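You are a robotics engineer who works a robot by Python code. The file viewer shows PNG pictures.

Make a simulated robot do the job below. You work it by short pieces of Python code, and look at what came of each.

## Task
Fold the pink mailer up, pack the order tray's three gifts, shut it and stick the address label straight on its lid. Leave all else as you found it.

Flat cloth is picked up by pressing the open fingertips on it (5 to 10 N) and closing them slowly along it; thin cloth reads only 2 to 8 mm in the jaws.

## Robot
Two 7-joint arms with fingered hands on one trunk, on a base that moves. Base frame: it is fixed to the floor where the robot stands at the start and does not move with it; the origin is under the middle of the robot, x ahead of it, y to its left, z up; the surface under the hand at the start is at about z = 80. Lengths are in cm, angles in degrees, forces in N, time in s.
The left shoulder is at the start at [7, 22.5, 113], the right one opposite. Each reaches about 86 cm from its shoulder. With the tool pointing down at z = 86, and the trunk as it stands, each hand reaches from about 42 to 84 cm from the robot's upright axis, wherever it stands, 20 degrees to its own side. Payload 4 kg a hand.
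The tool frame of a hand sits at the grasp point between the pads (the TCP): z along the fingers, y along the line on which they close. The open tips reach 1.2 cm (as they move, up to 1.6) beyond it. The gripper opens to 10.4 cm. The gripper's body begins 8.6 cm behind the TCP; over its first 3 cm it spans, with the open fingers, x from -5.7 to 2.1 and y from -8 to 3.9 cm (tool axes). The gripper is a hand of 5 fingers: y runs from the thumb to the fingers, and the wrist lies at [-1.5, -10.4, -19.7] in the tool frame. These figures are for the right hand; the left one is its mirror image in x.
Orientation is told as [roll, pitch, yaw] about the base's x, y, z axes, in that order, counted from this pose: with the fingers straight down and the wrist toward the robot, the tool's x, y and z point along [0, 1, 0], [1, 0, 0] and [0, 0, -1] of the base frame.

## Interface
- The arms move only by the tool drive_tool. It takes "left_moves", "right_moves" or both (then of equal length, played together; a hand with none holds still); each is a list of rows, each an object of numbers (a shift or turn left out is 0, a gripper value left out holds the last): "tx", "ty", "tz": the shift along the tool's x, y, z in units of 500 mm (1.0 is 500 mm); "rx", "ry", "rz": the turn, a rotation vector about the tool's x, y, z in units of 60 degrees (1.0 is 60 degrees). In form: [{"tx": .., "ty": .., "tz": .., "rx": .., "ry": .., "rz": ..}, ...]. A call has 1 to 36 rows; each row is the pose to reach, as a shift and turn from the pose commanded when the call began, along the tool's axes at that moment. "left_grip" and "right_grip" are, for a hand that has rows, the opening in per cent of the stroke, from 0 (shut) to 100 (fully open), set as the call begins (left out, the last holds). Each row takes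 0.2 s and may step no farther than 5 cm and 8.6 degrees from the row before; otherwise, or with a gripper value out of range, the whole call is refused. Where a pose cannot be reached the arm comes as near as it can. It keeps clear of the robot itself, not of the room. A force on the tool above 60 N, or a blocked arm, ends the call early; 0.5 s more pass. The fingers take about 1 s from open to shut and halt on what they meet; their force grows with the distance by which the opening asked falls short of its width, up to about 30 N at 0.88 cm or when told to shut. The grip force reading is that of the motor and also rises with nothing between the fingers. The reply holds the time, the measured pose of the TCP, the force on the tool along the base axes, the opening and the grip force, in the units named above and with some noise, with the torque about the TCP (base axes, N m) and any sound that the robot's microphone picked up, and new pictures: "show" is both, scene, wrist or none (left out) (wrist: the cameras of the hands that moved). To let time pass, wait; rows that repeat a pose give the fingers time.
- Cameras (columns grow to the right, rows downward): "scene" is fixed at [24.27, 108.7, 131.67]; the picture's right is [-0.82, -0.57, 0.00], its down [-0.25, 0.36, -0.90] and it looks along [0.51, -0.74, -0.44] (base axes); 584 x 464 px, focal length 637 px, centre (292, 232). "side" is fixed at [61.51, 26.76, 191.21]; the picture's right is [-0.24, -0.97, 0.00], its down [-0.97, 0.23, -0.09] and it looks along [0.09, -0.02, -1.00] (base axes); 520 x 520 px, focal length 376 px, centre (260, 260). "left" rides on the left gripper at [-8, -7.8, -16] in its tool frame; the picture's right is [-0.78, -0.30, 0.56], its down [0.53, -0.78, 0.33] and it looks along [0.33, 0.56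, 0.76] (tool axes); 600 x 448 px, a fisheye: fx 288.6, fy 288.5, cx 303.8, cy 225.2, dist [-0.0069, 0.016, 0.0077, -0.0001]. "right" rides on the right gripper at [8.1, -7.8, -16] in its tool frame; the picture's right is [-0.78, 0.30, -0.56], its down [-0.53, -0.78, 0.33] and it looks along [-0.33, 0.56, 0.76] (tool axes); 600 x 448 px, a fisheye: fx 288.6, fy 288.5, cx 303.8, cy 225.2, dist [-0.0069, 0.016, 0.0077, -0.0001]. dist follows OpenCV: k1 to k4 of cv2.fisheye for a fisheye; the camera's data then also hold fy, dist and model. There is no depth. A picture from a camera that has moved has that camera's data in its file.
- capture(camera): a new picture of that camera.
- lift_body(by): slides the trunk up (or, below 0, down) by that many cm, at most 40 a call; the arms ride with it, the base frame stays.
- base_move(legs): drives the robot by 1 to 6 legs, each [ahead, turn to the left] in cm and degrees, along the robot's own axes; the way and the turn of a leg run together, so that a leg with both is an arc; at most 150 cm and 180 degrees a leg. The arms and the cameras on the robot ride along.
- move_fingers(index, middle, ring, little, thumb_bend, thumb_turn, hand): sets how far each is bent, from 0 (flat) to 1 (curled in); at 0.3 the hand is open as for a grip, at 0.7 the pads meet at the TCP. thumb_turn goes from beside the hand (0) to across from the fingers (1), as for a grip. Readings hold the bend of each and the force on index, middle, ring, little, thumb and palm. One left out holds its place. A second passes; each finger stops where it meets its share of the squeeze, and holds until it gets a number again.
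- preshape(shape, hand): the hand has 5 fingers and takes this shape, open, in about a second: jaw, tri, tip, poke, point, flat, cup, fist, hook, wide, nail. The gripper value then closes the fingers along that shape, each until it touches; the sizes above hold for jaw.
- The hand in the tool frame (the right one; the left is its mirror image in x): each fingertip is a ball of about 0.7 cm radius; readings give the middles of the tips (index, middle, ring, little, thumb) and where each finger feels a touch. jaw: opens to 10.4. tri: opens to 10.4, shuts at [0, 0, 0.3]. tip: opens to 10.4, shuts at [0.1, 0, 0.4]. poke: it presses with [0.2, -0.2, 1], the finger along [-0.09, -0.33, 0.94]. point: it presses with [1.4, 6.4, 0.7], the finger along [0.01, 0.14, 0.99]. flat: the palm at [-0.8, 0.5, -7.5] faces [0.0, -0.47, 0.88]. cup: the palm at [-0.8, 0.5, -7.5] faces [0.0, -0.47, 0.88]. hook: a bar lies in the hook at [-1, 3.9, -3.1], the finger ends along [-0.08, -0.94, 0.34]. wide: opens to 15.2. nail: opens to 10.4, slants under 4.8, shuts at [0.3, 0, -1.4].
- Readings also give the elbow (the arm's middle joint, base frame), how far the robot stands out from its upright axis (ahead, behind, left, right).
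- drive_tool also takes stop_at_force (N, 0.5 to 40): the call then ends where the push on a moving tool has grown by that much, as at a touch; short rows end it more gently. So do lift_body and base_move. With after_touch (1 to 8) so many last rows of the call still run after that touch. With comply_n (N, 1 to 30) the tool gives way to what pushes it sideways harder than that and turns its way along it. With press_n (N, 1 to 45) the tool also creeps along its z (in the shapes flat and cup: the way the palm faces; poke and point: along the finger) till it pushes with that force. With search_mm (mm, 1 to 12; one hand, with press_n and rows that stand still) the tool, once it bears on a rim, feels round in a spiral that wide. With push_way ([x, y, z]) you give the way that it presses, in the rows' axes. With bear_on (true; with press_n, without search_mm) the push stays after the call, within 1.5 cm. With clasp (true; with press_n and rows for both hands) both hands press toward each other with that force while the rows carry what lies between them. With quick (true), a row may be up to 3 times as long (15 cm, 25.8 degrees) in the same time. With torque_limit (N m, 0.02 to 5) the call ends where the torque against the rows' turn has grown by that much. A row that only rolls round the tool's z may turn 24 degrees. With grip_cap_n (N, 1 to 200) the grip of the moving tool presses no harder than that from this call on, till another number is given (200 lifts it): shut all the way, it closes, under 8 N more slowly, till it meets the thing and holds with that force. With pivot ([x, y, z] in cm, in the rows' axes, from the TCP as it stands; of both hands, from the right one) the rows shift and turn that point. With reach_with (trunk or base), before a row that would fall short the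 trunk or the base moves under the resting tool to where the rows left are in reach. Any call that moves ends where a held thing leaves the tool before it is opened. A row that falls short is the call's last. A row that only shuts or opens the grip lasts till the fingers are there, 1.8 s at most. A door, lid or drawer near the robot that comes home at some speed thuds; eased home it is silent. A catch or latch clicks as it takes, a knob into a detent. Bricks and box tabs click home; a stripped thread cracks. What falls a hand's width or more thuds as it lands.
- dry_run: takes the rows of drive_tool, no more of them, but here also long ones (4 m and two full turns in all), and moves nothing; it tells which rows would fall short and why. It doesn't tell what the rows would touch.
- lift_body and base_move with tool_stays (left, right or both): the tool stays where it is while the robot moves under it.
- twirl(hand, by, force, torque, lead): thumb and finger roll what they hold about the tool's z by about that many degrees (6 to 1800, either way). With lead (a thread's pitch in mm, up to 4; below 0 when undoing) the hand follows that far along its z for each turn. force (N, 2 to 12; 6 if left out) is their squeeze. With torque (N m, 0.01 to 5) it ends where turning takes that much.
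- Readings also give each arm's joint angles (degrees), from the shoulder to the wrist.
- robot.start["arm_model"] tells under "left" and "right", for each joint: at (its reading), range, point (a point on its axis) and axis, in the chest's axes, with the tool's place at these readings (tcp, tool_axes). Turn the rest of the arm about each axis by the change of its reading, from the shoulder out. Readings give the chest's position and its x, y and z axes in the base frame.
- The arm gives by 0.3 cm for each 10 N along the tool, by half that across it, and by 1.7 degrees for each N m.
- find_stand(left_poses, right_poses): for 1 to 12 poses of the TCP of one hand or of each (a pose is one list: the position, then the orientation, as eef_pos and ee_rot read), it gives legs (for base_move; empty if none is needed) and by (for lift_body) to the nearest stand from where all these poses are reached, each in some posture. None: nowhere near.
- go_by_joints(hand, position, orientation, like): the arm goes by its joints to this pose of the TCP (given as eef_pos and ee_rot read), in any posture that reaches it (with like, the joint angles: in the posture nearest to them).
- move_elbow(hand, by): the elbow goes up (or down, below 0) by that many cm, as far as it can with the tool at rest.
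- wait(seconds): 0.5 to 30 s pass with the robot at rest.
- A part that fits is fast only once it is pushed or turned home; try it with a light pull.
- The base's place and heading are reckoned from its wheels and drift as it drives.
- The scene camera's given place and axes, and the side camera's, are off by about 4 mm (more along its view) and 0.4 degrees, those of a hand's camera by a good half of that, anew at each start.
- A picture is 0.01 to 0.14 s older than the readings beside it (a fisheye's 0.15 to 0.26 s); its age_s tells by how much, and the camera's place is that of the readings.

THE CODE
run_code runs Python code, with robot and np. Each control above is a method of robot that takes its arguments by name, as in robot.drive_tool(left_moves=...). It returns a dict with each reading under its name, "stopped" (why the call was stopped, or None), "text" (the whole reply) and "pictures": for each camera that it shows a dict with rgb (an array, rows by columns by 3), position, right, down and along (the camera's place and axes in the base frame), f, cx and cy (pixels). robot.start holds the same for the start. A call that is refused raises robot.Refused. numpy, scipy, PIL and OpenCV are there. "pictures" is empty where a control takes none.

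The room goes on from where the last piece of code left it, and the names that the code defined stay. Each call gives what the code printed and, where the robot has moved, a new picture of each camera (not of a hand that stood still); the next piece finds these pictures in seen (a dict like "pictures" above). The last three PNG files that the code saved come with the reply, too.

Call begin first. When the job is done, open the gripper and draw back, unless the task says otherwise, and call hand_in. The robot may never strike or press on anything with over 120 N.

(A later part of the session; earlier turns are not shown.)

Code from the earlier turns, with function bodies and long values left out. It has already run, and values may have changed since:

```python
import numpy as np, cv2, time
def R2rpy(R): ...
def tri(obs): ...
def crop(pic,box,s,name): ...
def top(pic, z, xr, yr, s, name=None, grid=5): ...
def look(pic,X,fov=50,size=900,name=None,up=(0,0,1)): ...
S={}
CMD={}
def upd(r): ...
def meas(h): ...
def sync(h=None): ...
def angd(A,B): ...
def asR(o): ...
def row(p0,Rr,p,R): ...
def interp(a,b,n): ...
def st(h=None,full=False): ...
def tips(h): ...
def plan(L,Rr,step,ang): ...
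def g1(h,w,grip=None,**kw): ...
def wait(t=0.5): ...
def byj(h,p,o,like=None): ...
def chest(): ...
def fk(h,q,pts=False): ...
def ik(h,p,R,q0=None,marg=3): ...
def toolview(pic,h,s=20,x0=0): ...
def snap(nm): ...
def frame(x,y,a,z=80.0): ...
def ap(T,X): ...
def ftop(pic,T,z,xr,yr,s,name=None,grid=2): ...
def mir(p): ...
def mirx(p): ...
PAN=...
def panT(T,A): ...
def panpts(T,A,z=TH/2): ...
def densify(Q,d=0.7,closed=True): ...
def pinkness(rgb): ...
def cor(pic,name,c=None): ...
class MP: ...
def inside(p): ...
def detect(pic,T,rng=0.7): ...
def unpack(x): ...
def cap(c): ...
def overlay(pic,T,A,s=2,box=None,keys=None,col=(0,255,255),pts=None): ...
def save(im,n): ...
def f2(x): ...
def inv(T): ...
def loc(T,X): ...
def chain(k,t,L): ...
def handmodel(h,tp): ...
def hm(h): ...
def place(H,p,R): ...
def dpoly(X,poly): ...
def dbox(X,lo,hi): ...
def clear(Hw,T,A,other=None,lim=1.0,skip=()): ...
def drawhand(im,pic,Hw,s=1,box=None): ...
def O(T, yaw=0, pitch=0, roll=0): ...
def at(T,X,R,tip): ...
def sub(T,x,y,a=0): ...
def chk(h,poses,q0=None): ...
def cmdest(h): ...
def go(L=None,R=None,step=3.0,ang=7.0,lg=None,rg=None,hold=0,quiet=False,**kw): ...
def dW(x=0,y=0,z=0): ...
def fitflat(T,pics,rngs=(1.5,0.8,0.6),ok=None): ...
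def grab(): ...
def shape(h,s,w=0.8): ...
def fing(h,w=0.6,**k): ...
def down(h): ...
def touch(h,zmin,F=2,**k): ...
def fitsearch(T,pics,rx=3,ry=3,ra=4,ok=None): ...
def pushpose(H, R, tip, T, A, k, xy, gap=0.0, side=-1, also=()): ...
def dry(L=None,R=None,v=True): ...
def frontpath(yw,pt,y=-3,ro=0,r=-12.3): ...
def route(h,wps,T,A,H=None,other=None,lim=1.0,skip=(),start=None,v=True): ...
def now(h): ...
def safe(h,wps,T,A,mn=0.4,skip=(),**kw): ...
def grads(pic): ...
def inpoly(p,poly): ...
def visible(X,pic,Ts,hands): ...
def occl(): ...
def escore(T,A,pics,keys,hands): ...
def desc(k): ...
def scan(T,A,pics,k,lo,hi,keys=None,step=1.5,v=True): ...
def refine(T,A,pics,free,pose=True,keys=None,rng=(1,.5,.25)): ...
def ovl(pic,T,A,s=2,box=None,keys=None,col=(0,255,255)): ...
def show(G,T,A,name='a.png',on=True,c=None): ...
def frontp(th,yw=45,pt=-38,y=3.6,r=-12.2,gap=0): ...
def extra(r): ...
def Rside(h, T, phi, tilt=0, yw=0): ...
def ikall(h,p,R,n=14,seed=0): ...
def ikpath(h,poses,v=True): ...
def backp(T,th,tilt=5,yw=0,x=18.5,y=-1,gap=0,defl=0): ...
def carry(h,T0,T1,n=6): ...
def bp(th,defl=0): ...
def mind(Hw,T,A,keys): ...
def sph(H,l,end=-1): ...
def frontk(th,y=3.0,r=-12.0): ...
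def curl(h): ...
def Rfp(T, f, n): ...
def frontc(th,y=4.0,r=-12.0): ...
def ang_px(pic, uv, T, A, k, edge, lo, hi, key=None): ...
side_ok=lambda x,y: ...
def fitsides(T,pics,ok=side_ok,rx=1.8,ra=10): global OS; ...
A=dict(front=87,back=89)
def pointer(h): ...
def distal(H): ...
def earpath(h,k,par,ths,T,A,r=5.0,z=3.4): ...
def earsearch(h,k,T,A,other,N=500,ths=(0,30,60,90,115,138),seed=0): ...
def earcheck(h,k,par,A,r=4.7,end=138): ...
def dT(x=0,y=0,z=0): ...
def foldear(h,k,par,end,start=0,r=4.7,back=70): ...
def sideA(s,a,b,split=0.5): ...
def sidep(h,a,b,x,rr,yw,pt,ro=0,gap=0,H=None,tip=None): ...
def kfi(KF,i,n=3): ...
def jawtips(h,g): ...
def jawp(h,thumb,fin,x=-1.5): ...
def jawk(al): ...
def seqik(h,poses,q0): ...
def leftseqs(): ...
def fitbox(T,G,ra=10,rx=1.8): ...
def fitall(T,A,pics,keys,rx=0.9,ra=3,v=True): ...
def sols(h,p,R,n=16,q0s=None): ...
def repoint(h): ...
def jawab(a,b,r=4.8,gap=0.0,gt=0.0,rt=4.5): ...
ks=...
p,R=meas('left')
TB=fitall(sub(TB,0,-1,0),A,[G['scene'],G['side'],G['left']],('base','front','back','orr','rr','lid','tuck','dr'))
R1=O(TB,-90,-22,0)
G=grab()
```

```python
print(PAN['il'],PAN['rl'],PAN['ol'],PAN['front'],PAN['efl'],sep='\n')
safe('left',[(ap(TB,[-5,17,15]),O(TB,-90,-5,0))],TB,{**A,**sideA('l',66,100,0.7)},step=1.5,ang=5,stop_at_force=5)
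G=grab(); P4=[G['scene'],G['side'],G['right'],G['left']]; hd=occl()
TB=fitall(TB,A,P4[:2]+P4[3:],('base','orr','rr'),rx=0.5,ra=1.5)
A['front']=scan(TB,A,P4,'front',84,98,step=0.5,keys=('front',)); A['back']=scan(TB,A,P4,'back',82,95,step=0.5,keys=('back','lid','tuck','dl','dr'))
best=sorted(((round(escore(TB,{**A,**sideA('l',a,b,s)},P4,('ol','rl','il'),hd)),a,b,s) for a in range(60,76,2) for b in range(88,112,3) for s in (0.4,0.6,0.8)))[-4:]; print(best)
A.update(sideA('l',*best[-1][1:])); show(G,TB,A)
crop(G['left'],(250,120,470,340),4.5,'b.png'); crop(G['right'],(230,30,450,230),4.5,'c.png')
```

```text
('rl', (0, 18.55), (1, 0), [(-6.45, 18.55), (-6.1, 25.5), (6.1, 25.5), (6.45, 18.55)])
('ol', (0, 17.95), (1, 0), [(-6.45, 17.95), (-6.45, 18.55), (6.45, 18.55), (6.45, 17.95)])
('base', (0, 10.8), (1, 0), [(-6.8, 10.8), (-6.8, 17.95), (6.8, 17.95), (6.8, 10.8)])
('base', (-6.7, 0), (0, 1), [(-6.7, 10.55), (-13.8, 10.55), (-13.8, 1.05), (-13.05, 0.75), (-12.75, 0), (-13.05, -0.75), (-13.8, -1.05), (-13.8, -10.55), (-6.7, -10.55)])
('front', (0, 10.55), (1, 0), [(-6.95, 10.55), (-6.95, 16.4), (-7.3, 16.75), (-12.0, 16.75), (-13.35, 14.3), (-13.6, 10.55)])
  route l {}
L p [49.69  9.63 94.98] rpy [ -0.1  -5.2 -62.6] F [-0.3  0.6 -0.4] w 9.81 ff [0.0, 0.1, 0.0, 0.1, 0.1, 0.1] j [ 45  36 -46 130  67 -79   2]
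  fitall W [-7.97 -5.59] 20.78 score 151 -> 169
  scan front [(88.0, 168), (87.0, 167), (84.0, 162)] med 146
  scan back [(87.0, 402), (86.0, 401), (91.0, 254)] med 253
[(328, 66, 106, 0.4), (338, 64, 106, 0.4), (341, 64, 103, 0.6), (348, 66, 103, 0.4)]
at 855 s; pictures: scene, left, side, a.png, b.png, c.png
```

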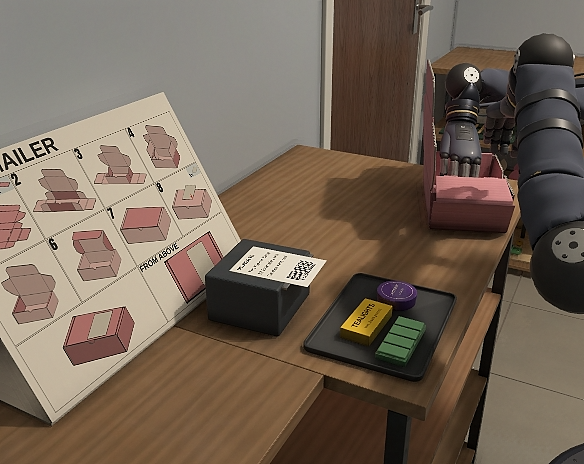

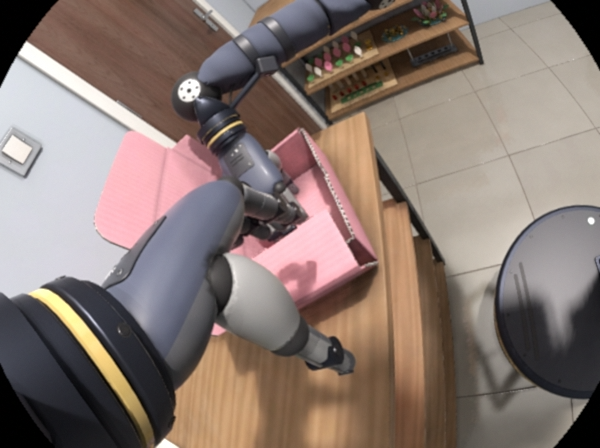

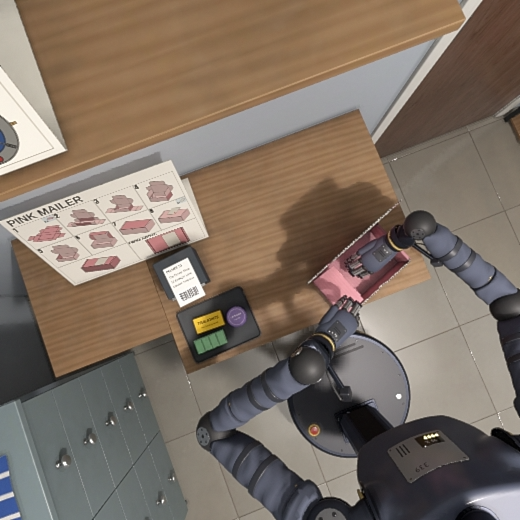

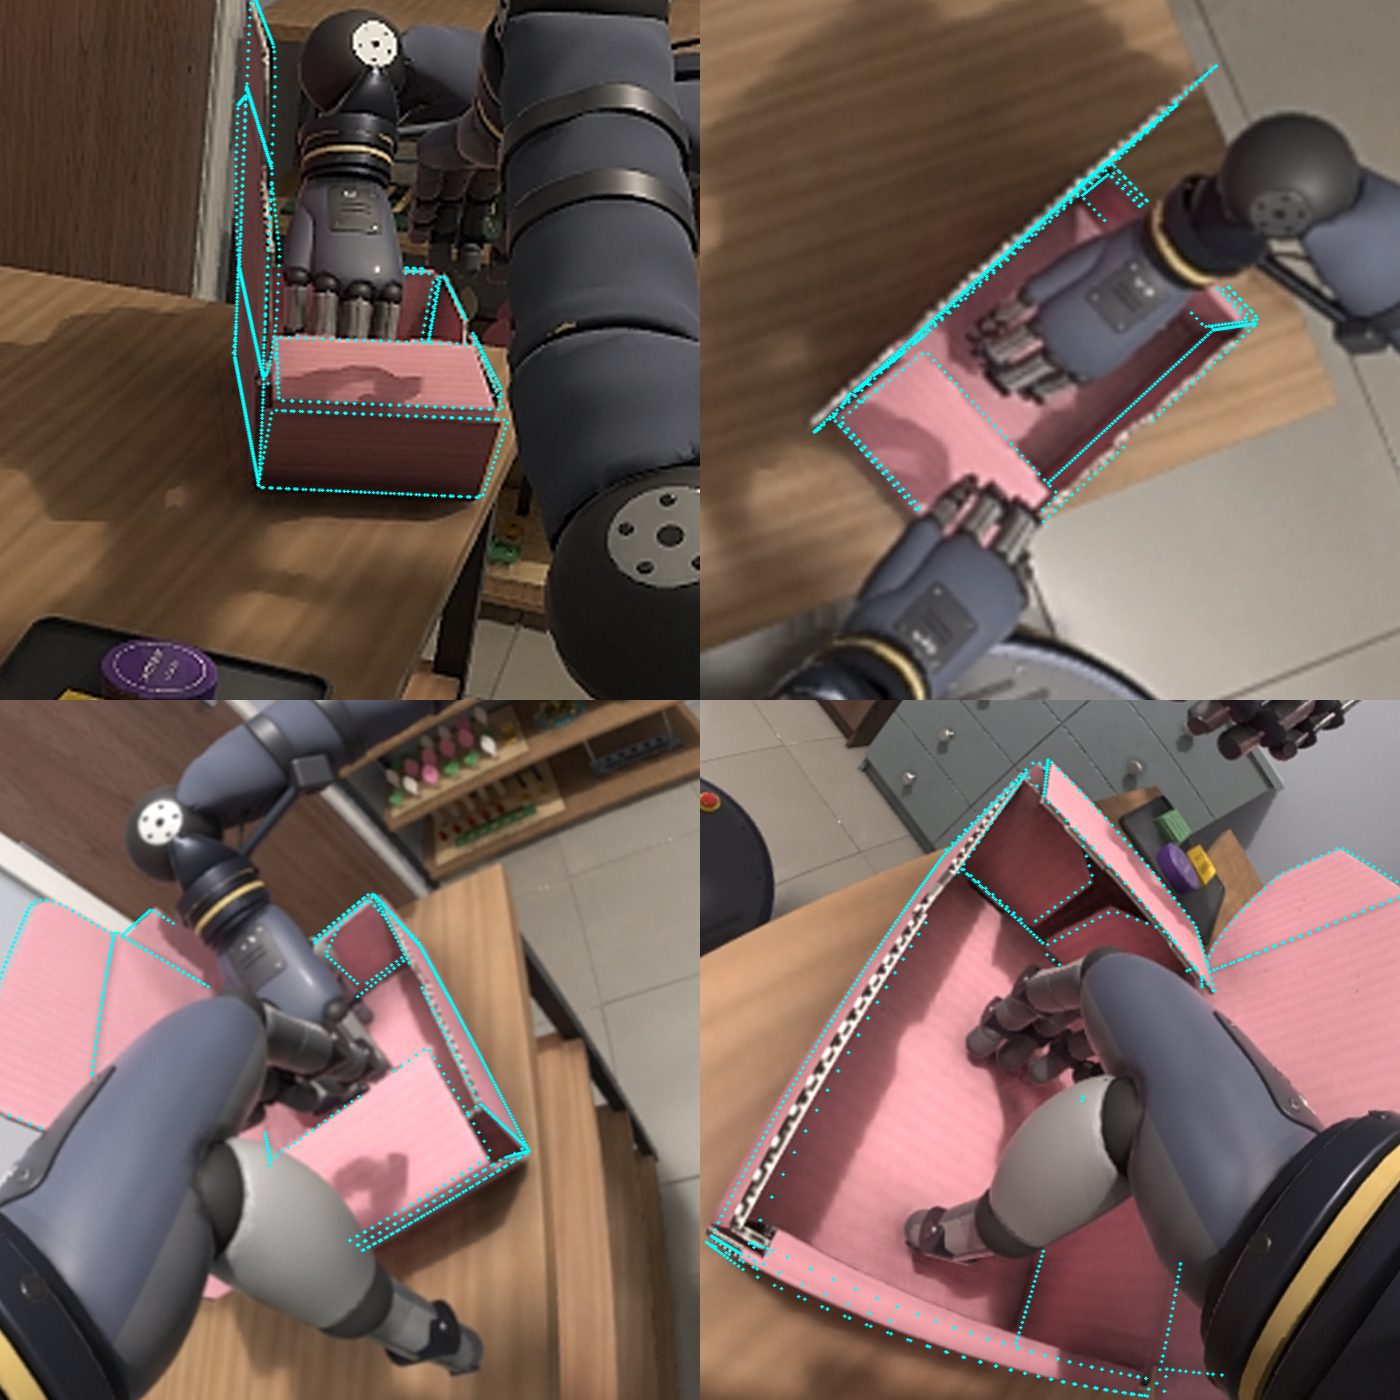

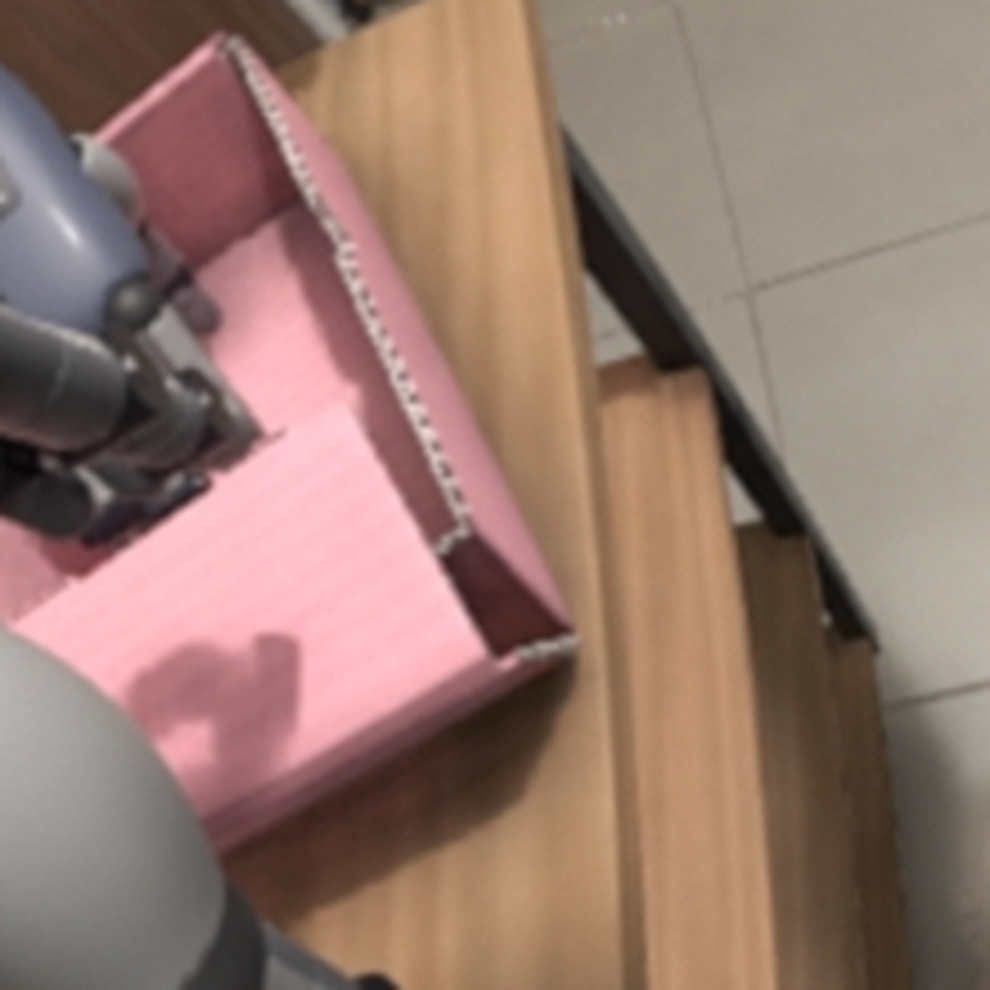

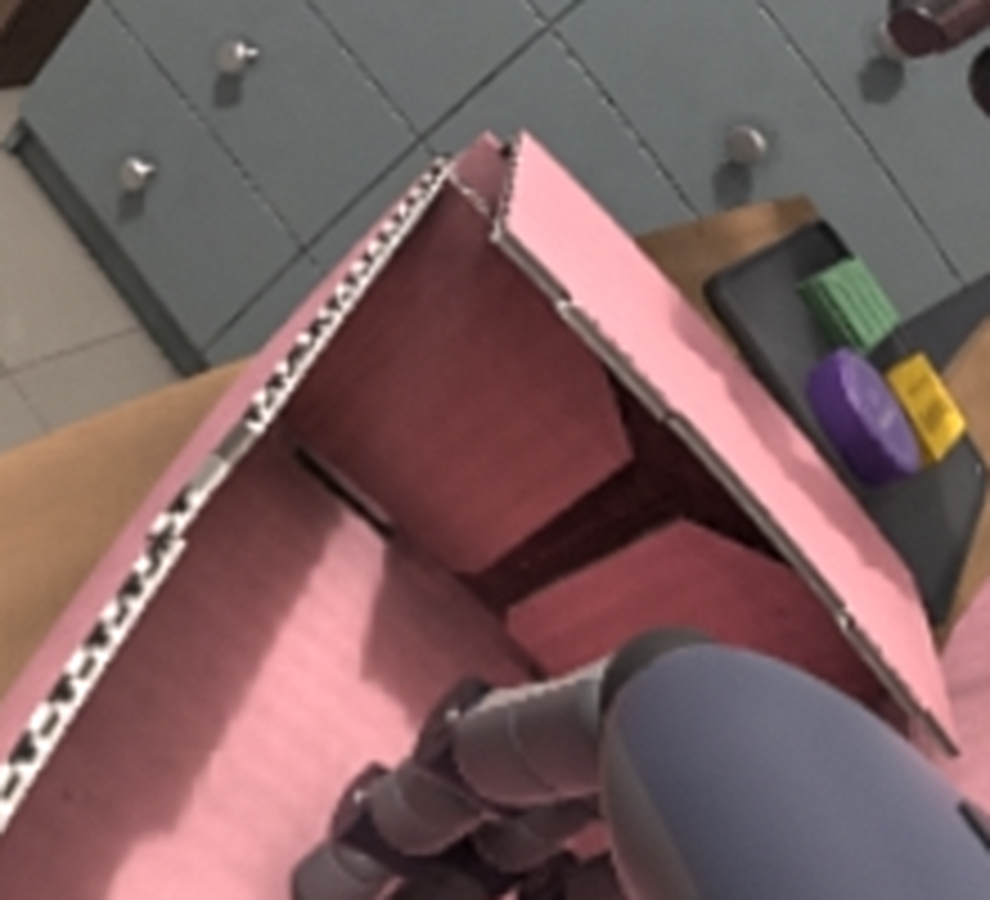

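```python
TB=fitall(TB,A,P4[:2]+P4[3:],('base','orr','rr','ol','il','back'),rx=0.4,ra=1.5)
CMD['right']=cmdest('right')
g1('right',(CMD['right'][0]+[0,0,1.2],None),step=0.5,quiet=True)
RRh=O(TB,90,-0.5,-4)
g1('right',(ap(TB,[-0.3,-4.4,2.6]),RRh),grip=58,step=0.6,hold=2,stop_at_force=4)
touch('right',0.15)
go(R=(None,None),hold=6,press_n=16,bear_on=True)
print(loc(TB,tips('right')).round(1))
G=grab(); P4=[G['scene'],G['side'],G['right'],G['left']]
TB=fitall(TB,A,P4[:2]+P4[3:],('base','orr','rr','ol','il','back'),rx=0.4,ra=1.5)
def jawab(a,b,r=4.8,gap=0.0,gt=0.0,rt=4.5,split=0.45):
    ar=np.radians(a); wd=np.array([-np.cos(ar),np.sin(ar)]); wn=np.array([-np.sin(ar),-np.cos(ar)])
    th=wd*rt+wn*(0.92+gt)
    AA={**A,**sideA('l',a,b,split)}; X=loc(TB,ap(panT(TB,AA)['il'],[0,18.55+r,-0.7-gap]))
    return th,np.array([10.8-X[1],X[2]])
for s in [(66,103,4.3,0.7,0.6),(66,103,4.3,0.2,0),(74,101,4.3,0.2,0),(82,100,4.3,0.1,0),(90,100,4.3,0,0)]:
    th,fn=jawab(*s); w,g=jawp('left',th,fn); print(s,th.round(1),fn.round(1),round(g),R2rpy(w[1]).round(),clear(place(handmodel('left',jawtips('left',g)),*w),TB,{**A,**sideA('l',s[0],s[1],0.45)},now('right'),lim=0.8)[:5])
print([c for c in clear(now('right'),TB,{**A,**sideA('l',92,105)},None,lim=3) if c[1]=='il'])
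```

```text
fitall W [-8.03 -5.35] 19.76 score 417 -> 446
R p [63.45 -6.93 82.51] rpy [ -3.8  -0.5 117.5] F [ 0.2 -0.4  0. ] w 6.12 ff [0.0, 0.1, 0.1, 0.0, 0.0, 0.0] j [ 44  32 -42  84  86 -90 -76]
   >> stopped in row 6 (right hand): the force on the tool changed by as much as was asked
R p [63.52 -6.94 81.58] rpy [ -3.8  -0.4 117.5] F [-0.7 -0.2 -0.1] w 6.14 ff [0.1, 0.1, 0.1, 0.0, 0.5, 0.0] j [ 43  32 -42  83  85 -89 -78]
R p [63.63 -7.01 81.57] rpy [ -4.2  -0.8 117.7] F [ 0.3 -2.8 17.5] w 6.08 ff [10.4, 0.1, 0.1, 0.0, 6.7, 0.0] j [ 43  32 -42  83  85 -89 -78]
[[-0.9 -0.8  1.1]
 [ 0.8 -0.8  1.3]
 [ 2.4 -0.7  1.9]
 [ 3.8 -0.5  3.1]
 [-0.4 -8.2  1.3]]
  fitall W [-7.96 -5.36] 19.54 score 437 -> 438
(66, 103, 4.3, 0.7, 0.6) [-3.2  3.5] [1.3 9.4] 58 [  0. -53. -63.] [(0.64, 'il', 'ix3'), (0.64, 'il', 'mi3')]
(66, 103, 4.3, 0.2, 0) [-2.7  3.7] [1.4 8.9] 50 [ -0. -52. -63.] [(0.14, 'il', 'ix3'), (0.14, 'il', 'mi3'), (0.21, 'ol', 'th3'), (0.52, 'il', 'ri3')]
(74, 101, 4.3, 0.2, 0) [-2.1  4.1] [2.5 8.8] 50 [ -0. -46. -63.] [(0.14, 'il', 'ix3'), (0.14, 'il', 'mi3'), (0.2, 'ol', 'th3'), (0.52, 'il', 'ri3')]
(82, 100, 4.3, 0.1, 0) [-1.5  4.3] [3.7 8.4] 50 [  0. -38. -63.] [(0.04, 'il', 'ix3'), (0.04, 'il', 'mi3'), (0.19, 'ol', 'th3'), (0.43, 'il', 'ri3')]
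(90, 100, 4.3, 0, 0) [-0.9  4.5] [4.8 7.7] 49 [ -0. -29. -63.] [(-0.07, 'il', 'mi3'), (-0.06, 'il', 'ix3'), (0.18, 'ol', 'th3'), (0.33, 'il', 'ri3'), (0.52, 'efl', 'th3')]
[(1.65, 'il', 'mi1'), (2.29, 'il', 'ri2'), (2.88, 'il', 'ix1')]
at 863 s; pictures: scene, right, side
```

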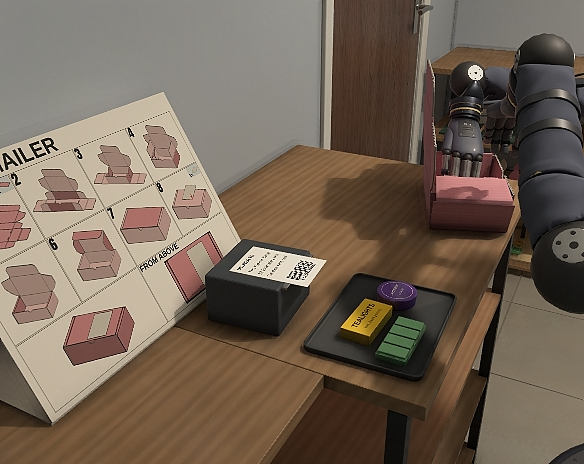

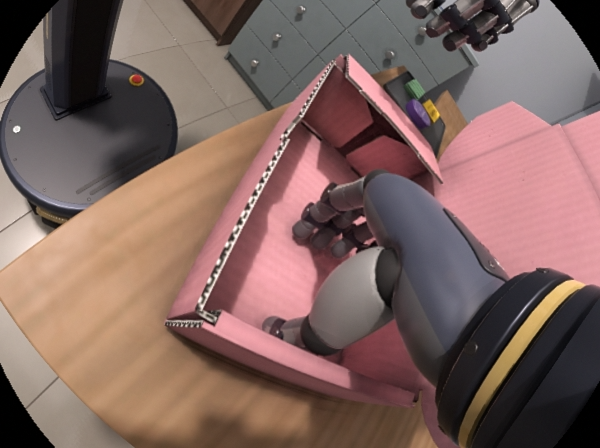

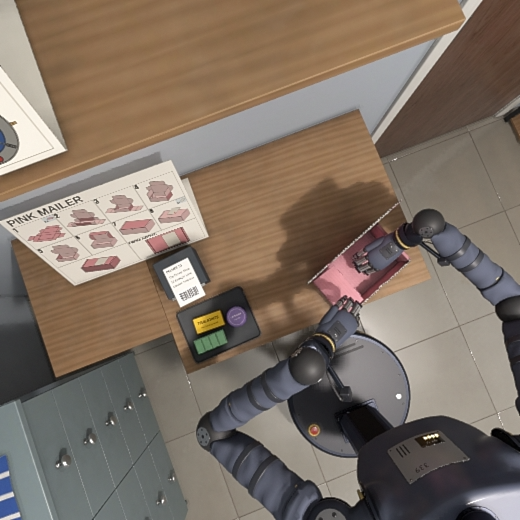

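```python
def jstep(th,fn,lim=9,F=7):
    w,g=jawp('left',th,fn); r=g1('left',w,grip=float(np.clip(g,0,100)),step=0.35,ang=3,stop_at_force=F,hold=1)
    p,R=meas('left'); print('      touch',[None if t is None else loc(TB,p+R@np.array(t)).round(1).tolist() for t in S['left_touch']])
    return not r['stopped'] and max(S['left_finger forces'])<lim
w0,g0=jawp('left',*jawab(66,103,4.0,1.0,0.8)); print(g0)
safe('left',[(w0[0]+dT(0,2.5,4),O(TB,-90,-35,0))],TB,A,step=1.2,ang=4,stop_at_force=4,grip=float(g0))
safe('left',[(w0[0]+dT(0,1,1),w0[1]),w0],TB,A,step=0.8,ang=4,stop_at_force=4,mn=0.3)
for s in [(68,100,4.0,0.7,0),(74,98,4.0,0.7,0),(80,97,4.0,0.6,0),(85,97,4.1,0.4,0),(89,99,4.3,0.1,0)]:
    if not jstep(*jawab(*s),lim=6): print('ABORT'); break
G=grab(); show(G,TB,{**A,**sideA('l',89,100,0.45)}); print(S['right_force'])
```

```text
59.48205550806321
  route l {}
L p [53.7   9.67 90.66] rpy [ -0.1 -35.2 -62.7] F [-0.3  0.8 -0.6] w 6.16 ff [0.0, 0.0, 0.0, 0.1, 0.0, 0.0] j [ 20  43 -36 120  82 -40 -34]
  route l {'il': (0.91, 'ix3', 1)}
L p [54.97  7.32 86.86] rpy [  0.3 -55.5 -63. ] F [0.1 0.2 0.3] w 6.16 ff [0.1, 0.0, 0.0, 0.0, 0.0, 0.0] j [  6  28 -27 106 114 -39 -83]
L p [55.04  7.   86.8 ] rpy [  0.3 -57.  -63. ] F [-0.2  0.1 -0.3] w 5.37 ff [0.1, 0.0, 0.0, 0.0, 0.0, 0.1] j [  5  27 -26 105 115 -40 -85]
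      touch [[-2.3, 10.4, 10.4], None, None, [2.6, 10.7, 10.7], [-1.6, 13.6, 3.7]]
L p [55.61  6.28 87.2 ] rpy [ -0.4 -52.4 -62.6] F [-0.5  0.8 -0.3] w 5.45 ff [0.0, 0.0, 0.0, 0.0, 0.5, 0.1] j [  9  30 -31 107 108 -36 -75]
      touch [None, None, None, None, [-1.5, 12.3, 4.4]]
L p [55.83  5.69 87.13] rpy [  0.2 -46.7 -62.7] F [0.2 0.  0.7] w 5.37 ff [0.0, 0.0, 0.0, 0.0, 0.8, 0.0] j [ 14  33 -37 109  98 -32 -62]
      touch [None, None, None, None, [-1.5, 11.8, 4.5]]
L p [56.16  5.17 86.73] rpy [ -0.1 -39.1 -62.7] F [-1.3  0.2 -0.9] w 5.34 ff [0.0, 0.1, 0.0, 0.0, 1.0, 0.0] j [ 22  35 -44 111  84 -32 -44]
      touch [None, None, None, None, [-1.5, 11.6, 4.4]]
L p [56.4   4.42 86.43] rpy [ -0.2 -31.4 -62.6] F [ 0.3  1.  -0.3] w 5.26 ff [0.2, 0.1, 0.1, 0.0, 1.1, 0.1] j [ 26  34 -46 112  70 -40 -28]
      touch [None, None, None, None, [-1.5, 11.1, 4.5]]
[-1.2, -0.3, 16.0]
at 876 s; pictures: scene, right, left, side, a.png
```

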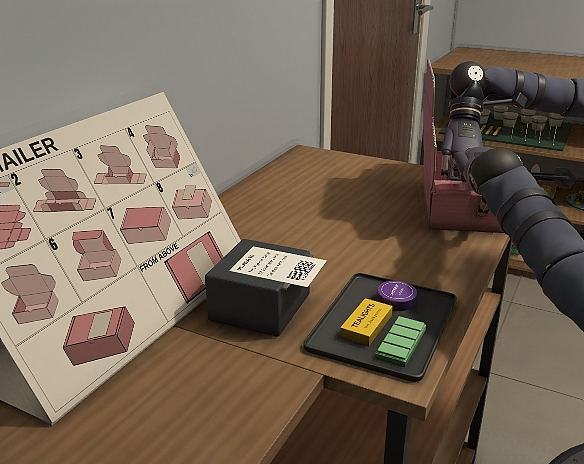

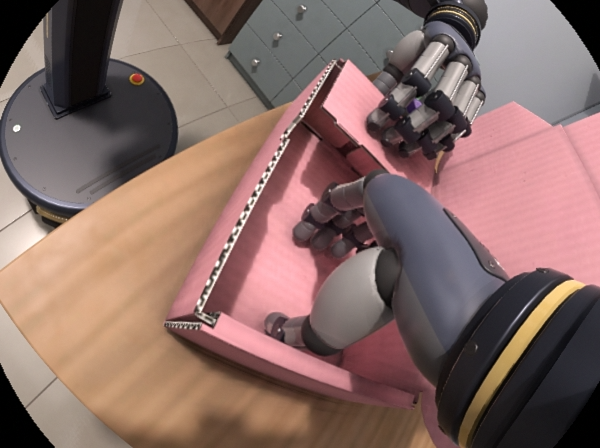

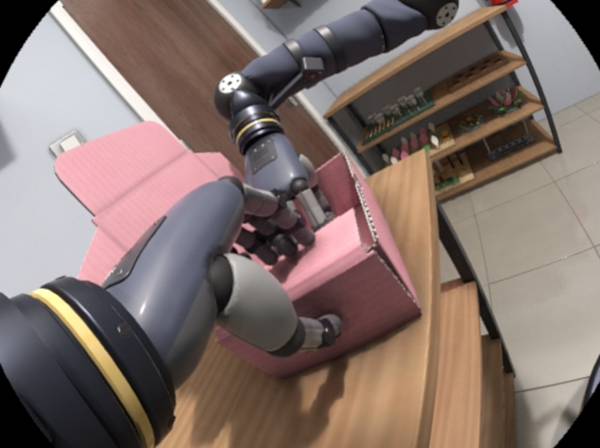

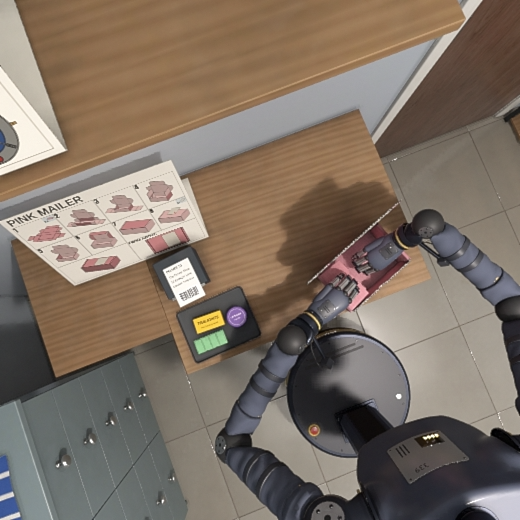

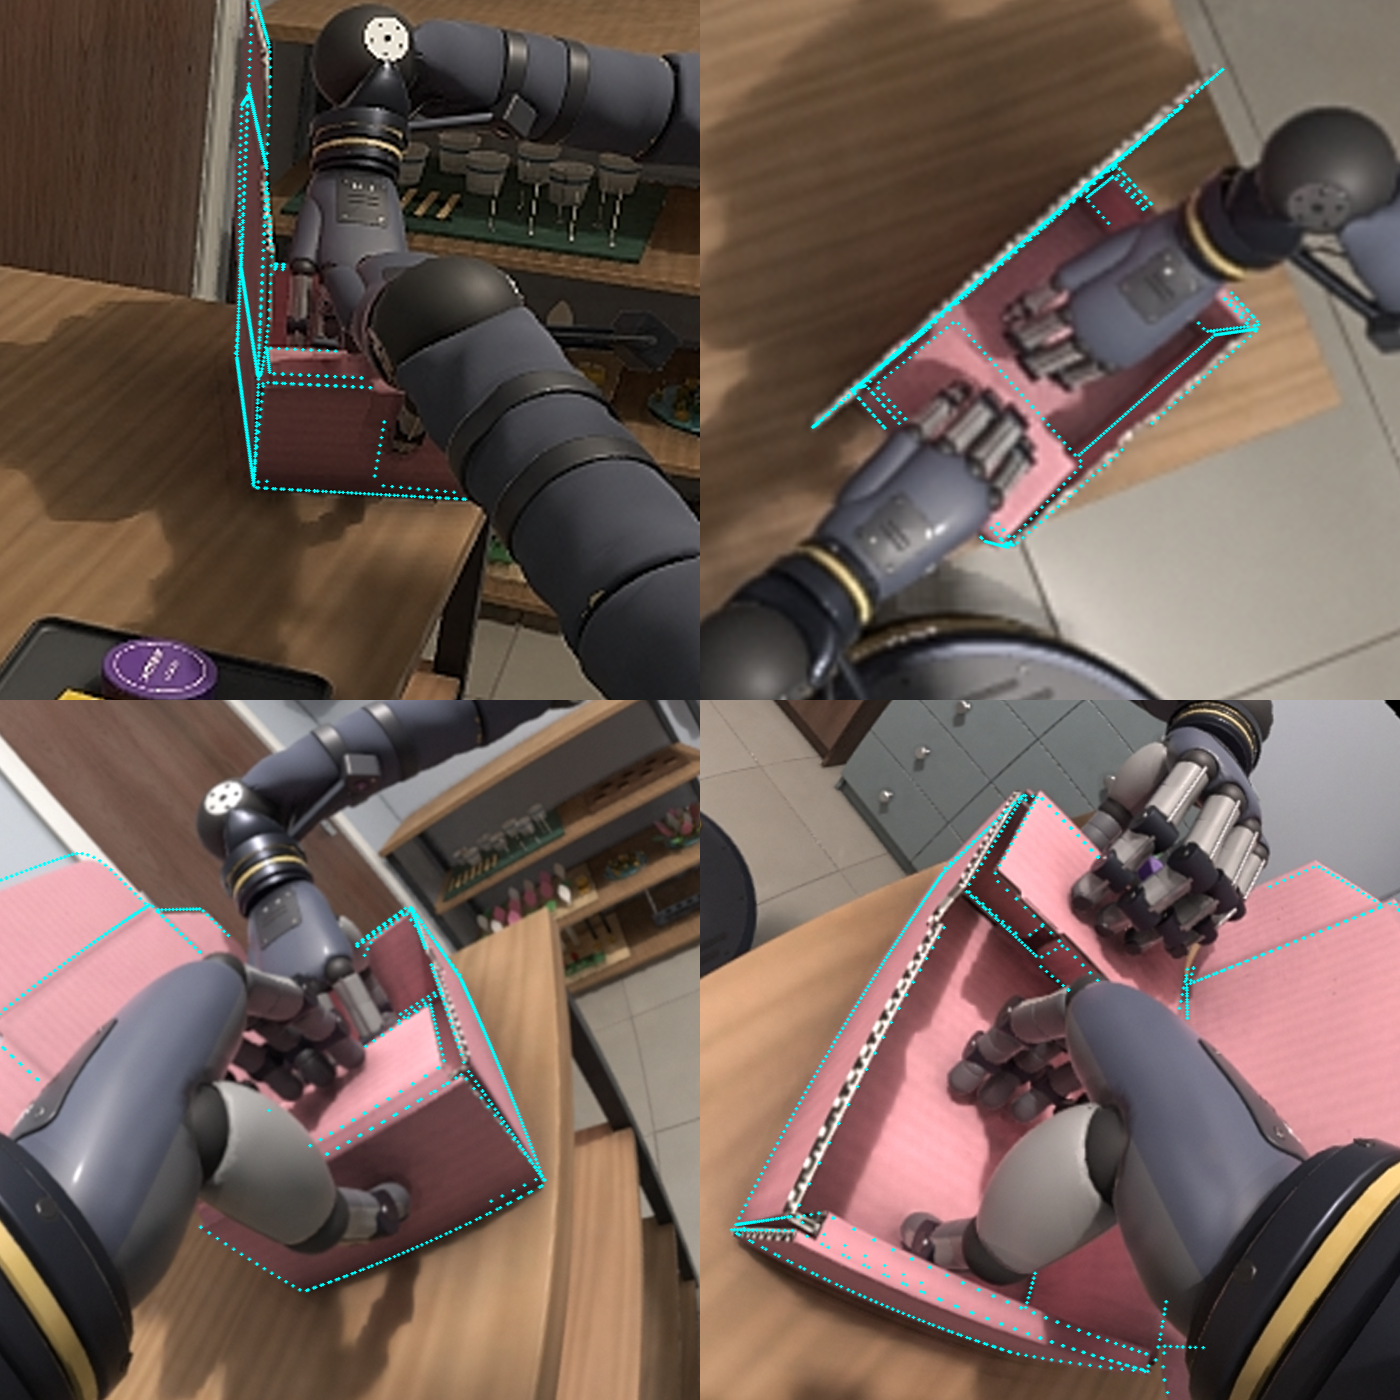

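```python
def jk(al,r):
    a=np.radians(al); hu=np.interp(al,[0,90],[0.35,0.6])
    return np.array([-0.8,np.interp(al,[-12,0,30,60,90],[4.5,4.3,3.9,3.2,2.6])]),np.array([hu+r*np.cos(a)+0.77*np.sin(a),7.3-r*np.sin(a)+0.77*np.cos(a)])
for al,r_ in [(14,4.4),(24,4.5),(34,4.6),(44,4.7),(53,4.8),(62,4.8),(70,4.8)]:
    if not jstep(*jk(al,r_),lim=12): print('ABORT'); break
G=grab(); show(G,TB,{**A,**sideA('l',90,160,0.5)}); print(S['right_force'])
```

```text
L p [56.41  4.55 85.87] rpy [  0.1 -26.7 -62.7] F [-0.8  1.5  1.6] w 4.15 ff [0.4, 0.0, 0.1, 0.0, 2.6, 0.0] j [ 29  32 -47 112  66 -44 -23]
      touch [[-2.2, 6.8, 6.1], None, None, None, [-1.5, 10.9, 4.4]]
L p [56.54  4.3  85.44] rpy [  0.  -21.6 -62.8] F [0.3 0.9 1.6] w 4.53 ff [0.3, 0.1, 0.2, 0.1, 0.3, 0.0] j [ 31  31 -49 112  62 -50 -19]
      touch [[-2.1, 6.3, 5.6], None, None, None, [-1.5, 10.9, 4.0]]
L p [56.41  4.41 85.07] rpy [  0.2 -15.7 -62.8] F [-0.4  1.2  2.3] w 3.91 ff [0.1, 0.0, 0.5, 0.0, 1.9, 0.1] j [ 34  29 -51 111  59 -56 -14]
      touch [None, None, [1.1, 7.2, 5.2], None, [-1.5, 10.9, 4.0]]
L p [56.51  4.46 84.58] rpy [ -0.2 -11.3 -62.6] F [-0.2  1.1  0.7] w 3.94 ff [0.4, 0.6, 0.0, 0.0, 0.4, 0.1] j [ 37  28 -52 110  57 -61 -12]
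      touch [[-2.0, 6.8, 4.3], [-0.2, 6.7, 4.3], None, None, [-1.5, 10.9, 3.7]]
   >> stopped in row 3 (left hand): the force on the tool changed by as much as was asked
L p [56.19  5.   83.86] rpy [  0.2  -7.2 -62.7] F [-1.9  2.9  1.9] w 2.8 ff [0.9, 0.1, 0.6, 0.1, 4.4, 0.0] j [ 38  27 -54 110  56 -64 -10]
      touch [[-2.1, 8.4, 3.5], None, [1.2, 8.5, 3.7], None, [-1.5, 10.9, 3.4]]
ABORT
[-1.4, -0.4, 16.2]
at 882 s; pictures: scene, left, side, a.png
```

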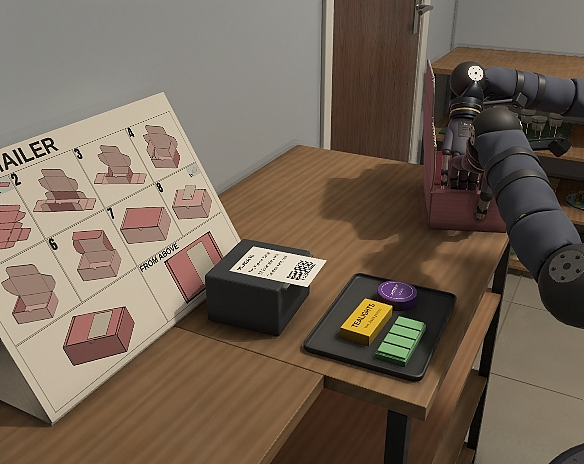

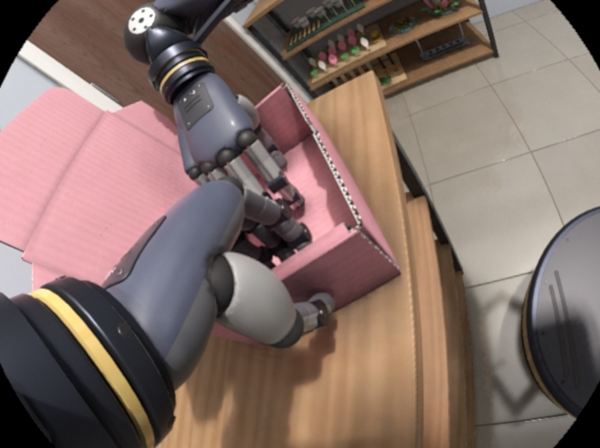

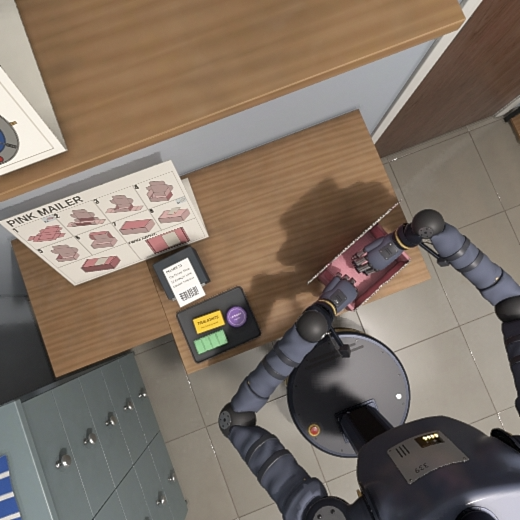

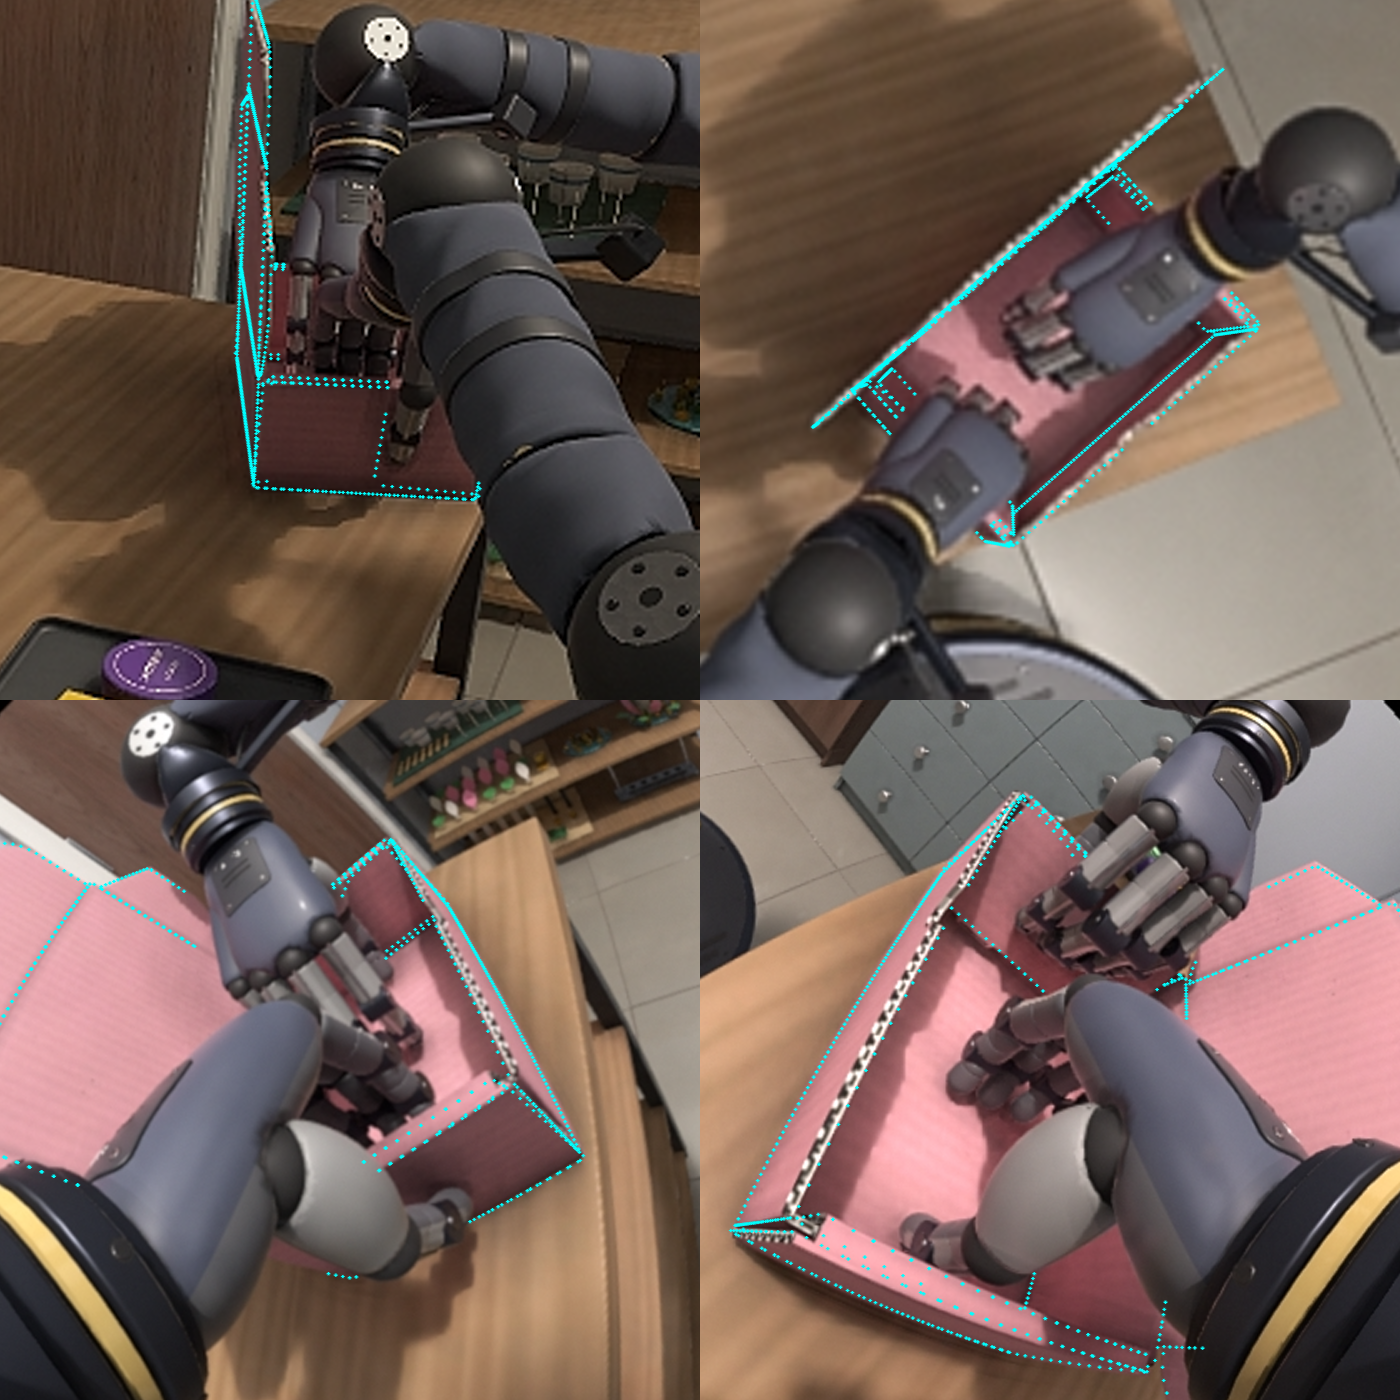

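```python
for al,r_ in [(64,4.9),(70,5.0),(76,5.0),(82,5.0),(88,5.0)]:
    if not jstep(*jk(al,r_),lim=27,F=16): print('ABORT'); break
G=grab(); crop(G['right'],(230,30,450,230),4.5,'c.png'); print(S['right_force'])
```

```text
L p [56.33  4.87 83.64] rpy [  0.3  -1.6 -62.7] F [-0.1  1.1  1.7] w 2.71 ff [0.8, 0.1, 0.4, 0.1, 1.5, 0.0] j [ 42  25 -56 108  55 -70  -8]
      touch [[-2.0, 8.2, 3.0], None, None, None, [-1.4, 10.9, 3.3]]
L p [56.06  5.17 83.44] rpy [ -0.3   2.  -62.7] F [-1.3  1.7  2.6] w 2.14 ff [0.8, 0.1, 0.4, 0.0, 3.9, 0.1] j [ 43  24 -57 106  55 -74  -7]
      touch [[-2.1, 9.1, 3.0], None, [1.2, 9.1, 3.3], None, [-1.5, 10.9, 3.3]]
L p [55.99  5.42 83.21] rpy [  0.1   4.4 -62.7] F [-3.2  5.7  2.7] w 1.84 ff [1.5, 0.1, 0.0, 0.0, 8.0, 0.0] j [ 44  23 -58 106  54 -76  -6]
      touch [[-2.1, 9.6, 2.8], None, None, None, [-1.6, 10.9, 3.2]]
L p [55.84  5.63 83.05] rpy [  0.3   6.  -62.6] F [-3.1  7.2  4.5] w 1.54 ff [3.7, 0.0, 0.2, 0.0, 11.8, 0.0] j [ 45  22 -58 105  54 -77  -6]
      touch [[-2.1, 10.0, 2.7], None, None, None, [-1.5, 11.0, 3.0]]
L p [55.86  5.63 83.09] rpy [  0.    7.2 -62.6] F [-1.8  3.6  5.8] w 1.05 ff [6.0, 0.9, 0.9, 0.1, 11.9, 0.0] j [ 45  22 -59 105  54 -78  -5]
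      touch [[-2.1, 10.0, 2.6], [-0.4, 9.9, 2.7], [1.3, 10.1, 3.0], None, [-1.5, 10.9, 3.0]]
[0.1, -1.0, 16.0]
at 887 s; pictures: scene, left, side, c.png
```

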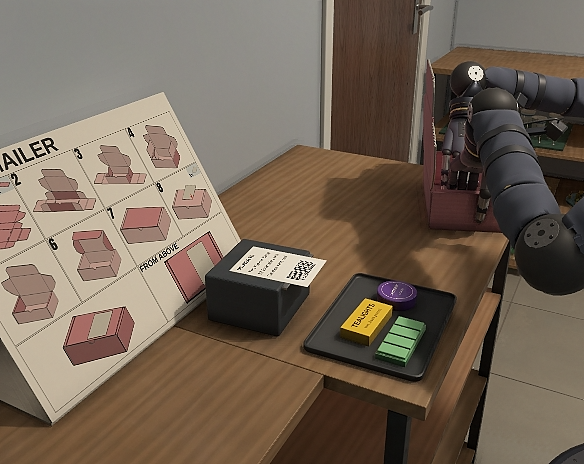

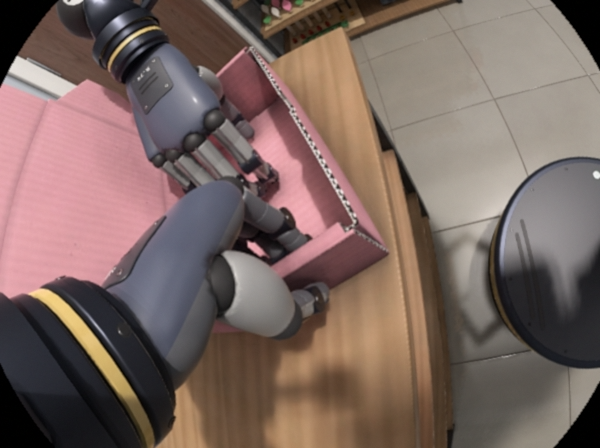

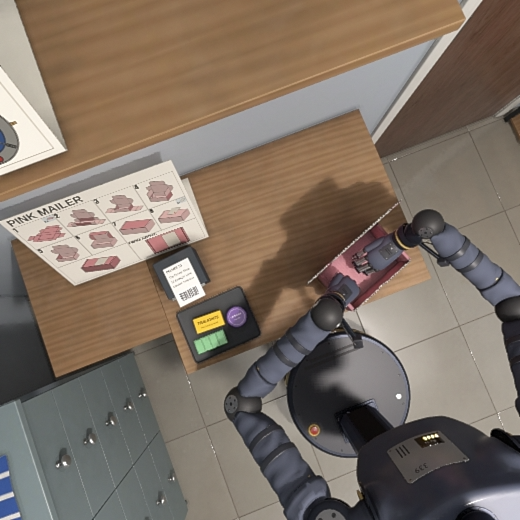

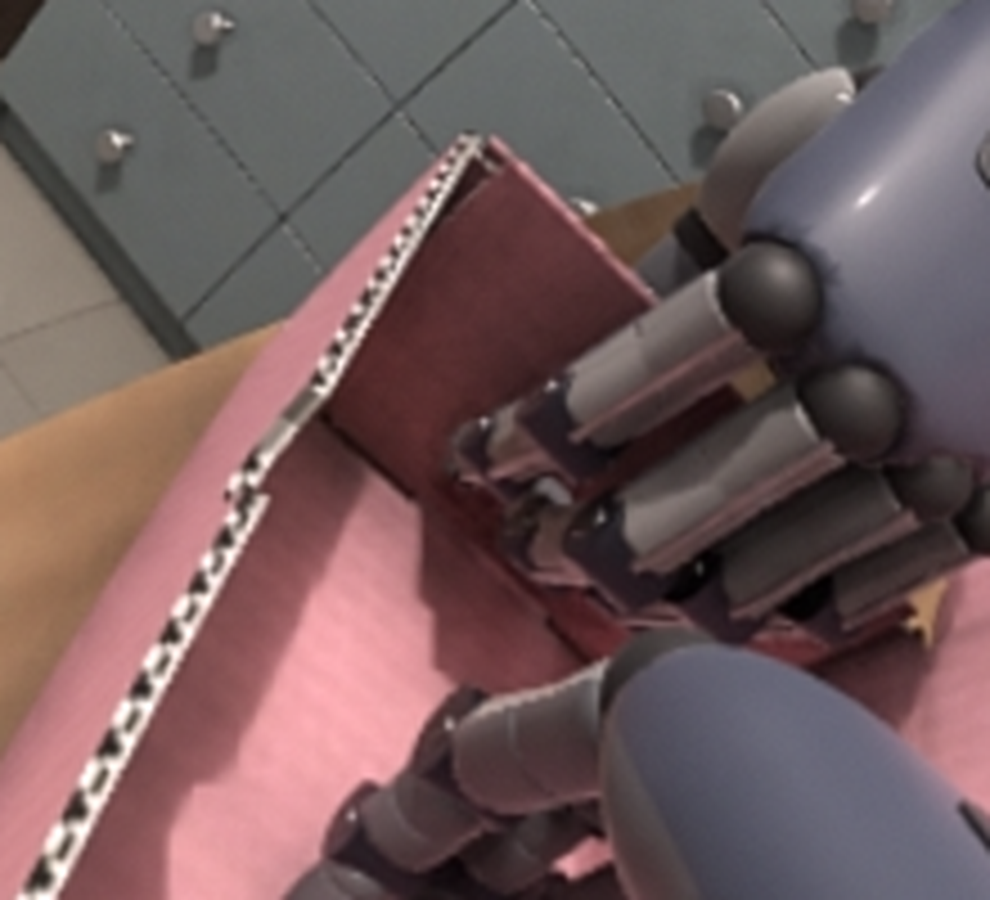

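```python
r=g1('left',(CMD['left'][0]+dT(0,0.1,0.1),None),grip=0,hold=6)
wait(0.6)
r=g1('left',(None,None),grip=14,hold=4)
G=grab(); crop(G['right'],(230,30,450,230),4.5,'c.png'); print(S['right_force'])
```

```text
L p [55.86  5.69 83.11] rpy [ -0.1   7.1 -62.7] F [-2.4  2.3  4.2] w 0.67 ff [12.7, 6.9, 2.8, 0.1, 25.8, 0.0] j [ 45  22 -59 105  54 -78  -5]
L p [55.82  5.72 83.09] rpy [ -0.1   7.1 -62.8] F [0.  0.5 0.5] w 1.29 ff [0.9, 0.1, 1.0, 0.1, 2.3, 0.0] j [ 45  22 -59 105  54 -78  -5]
[-1.1, -1.1, 16.6]
at 892 s; pictures: scene, side, c.png
```

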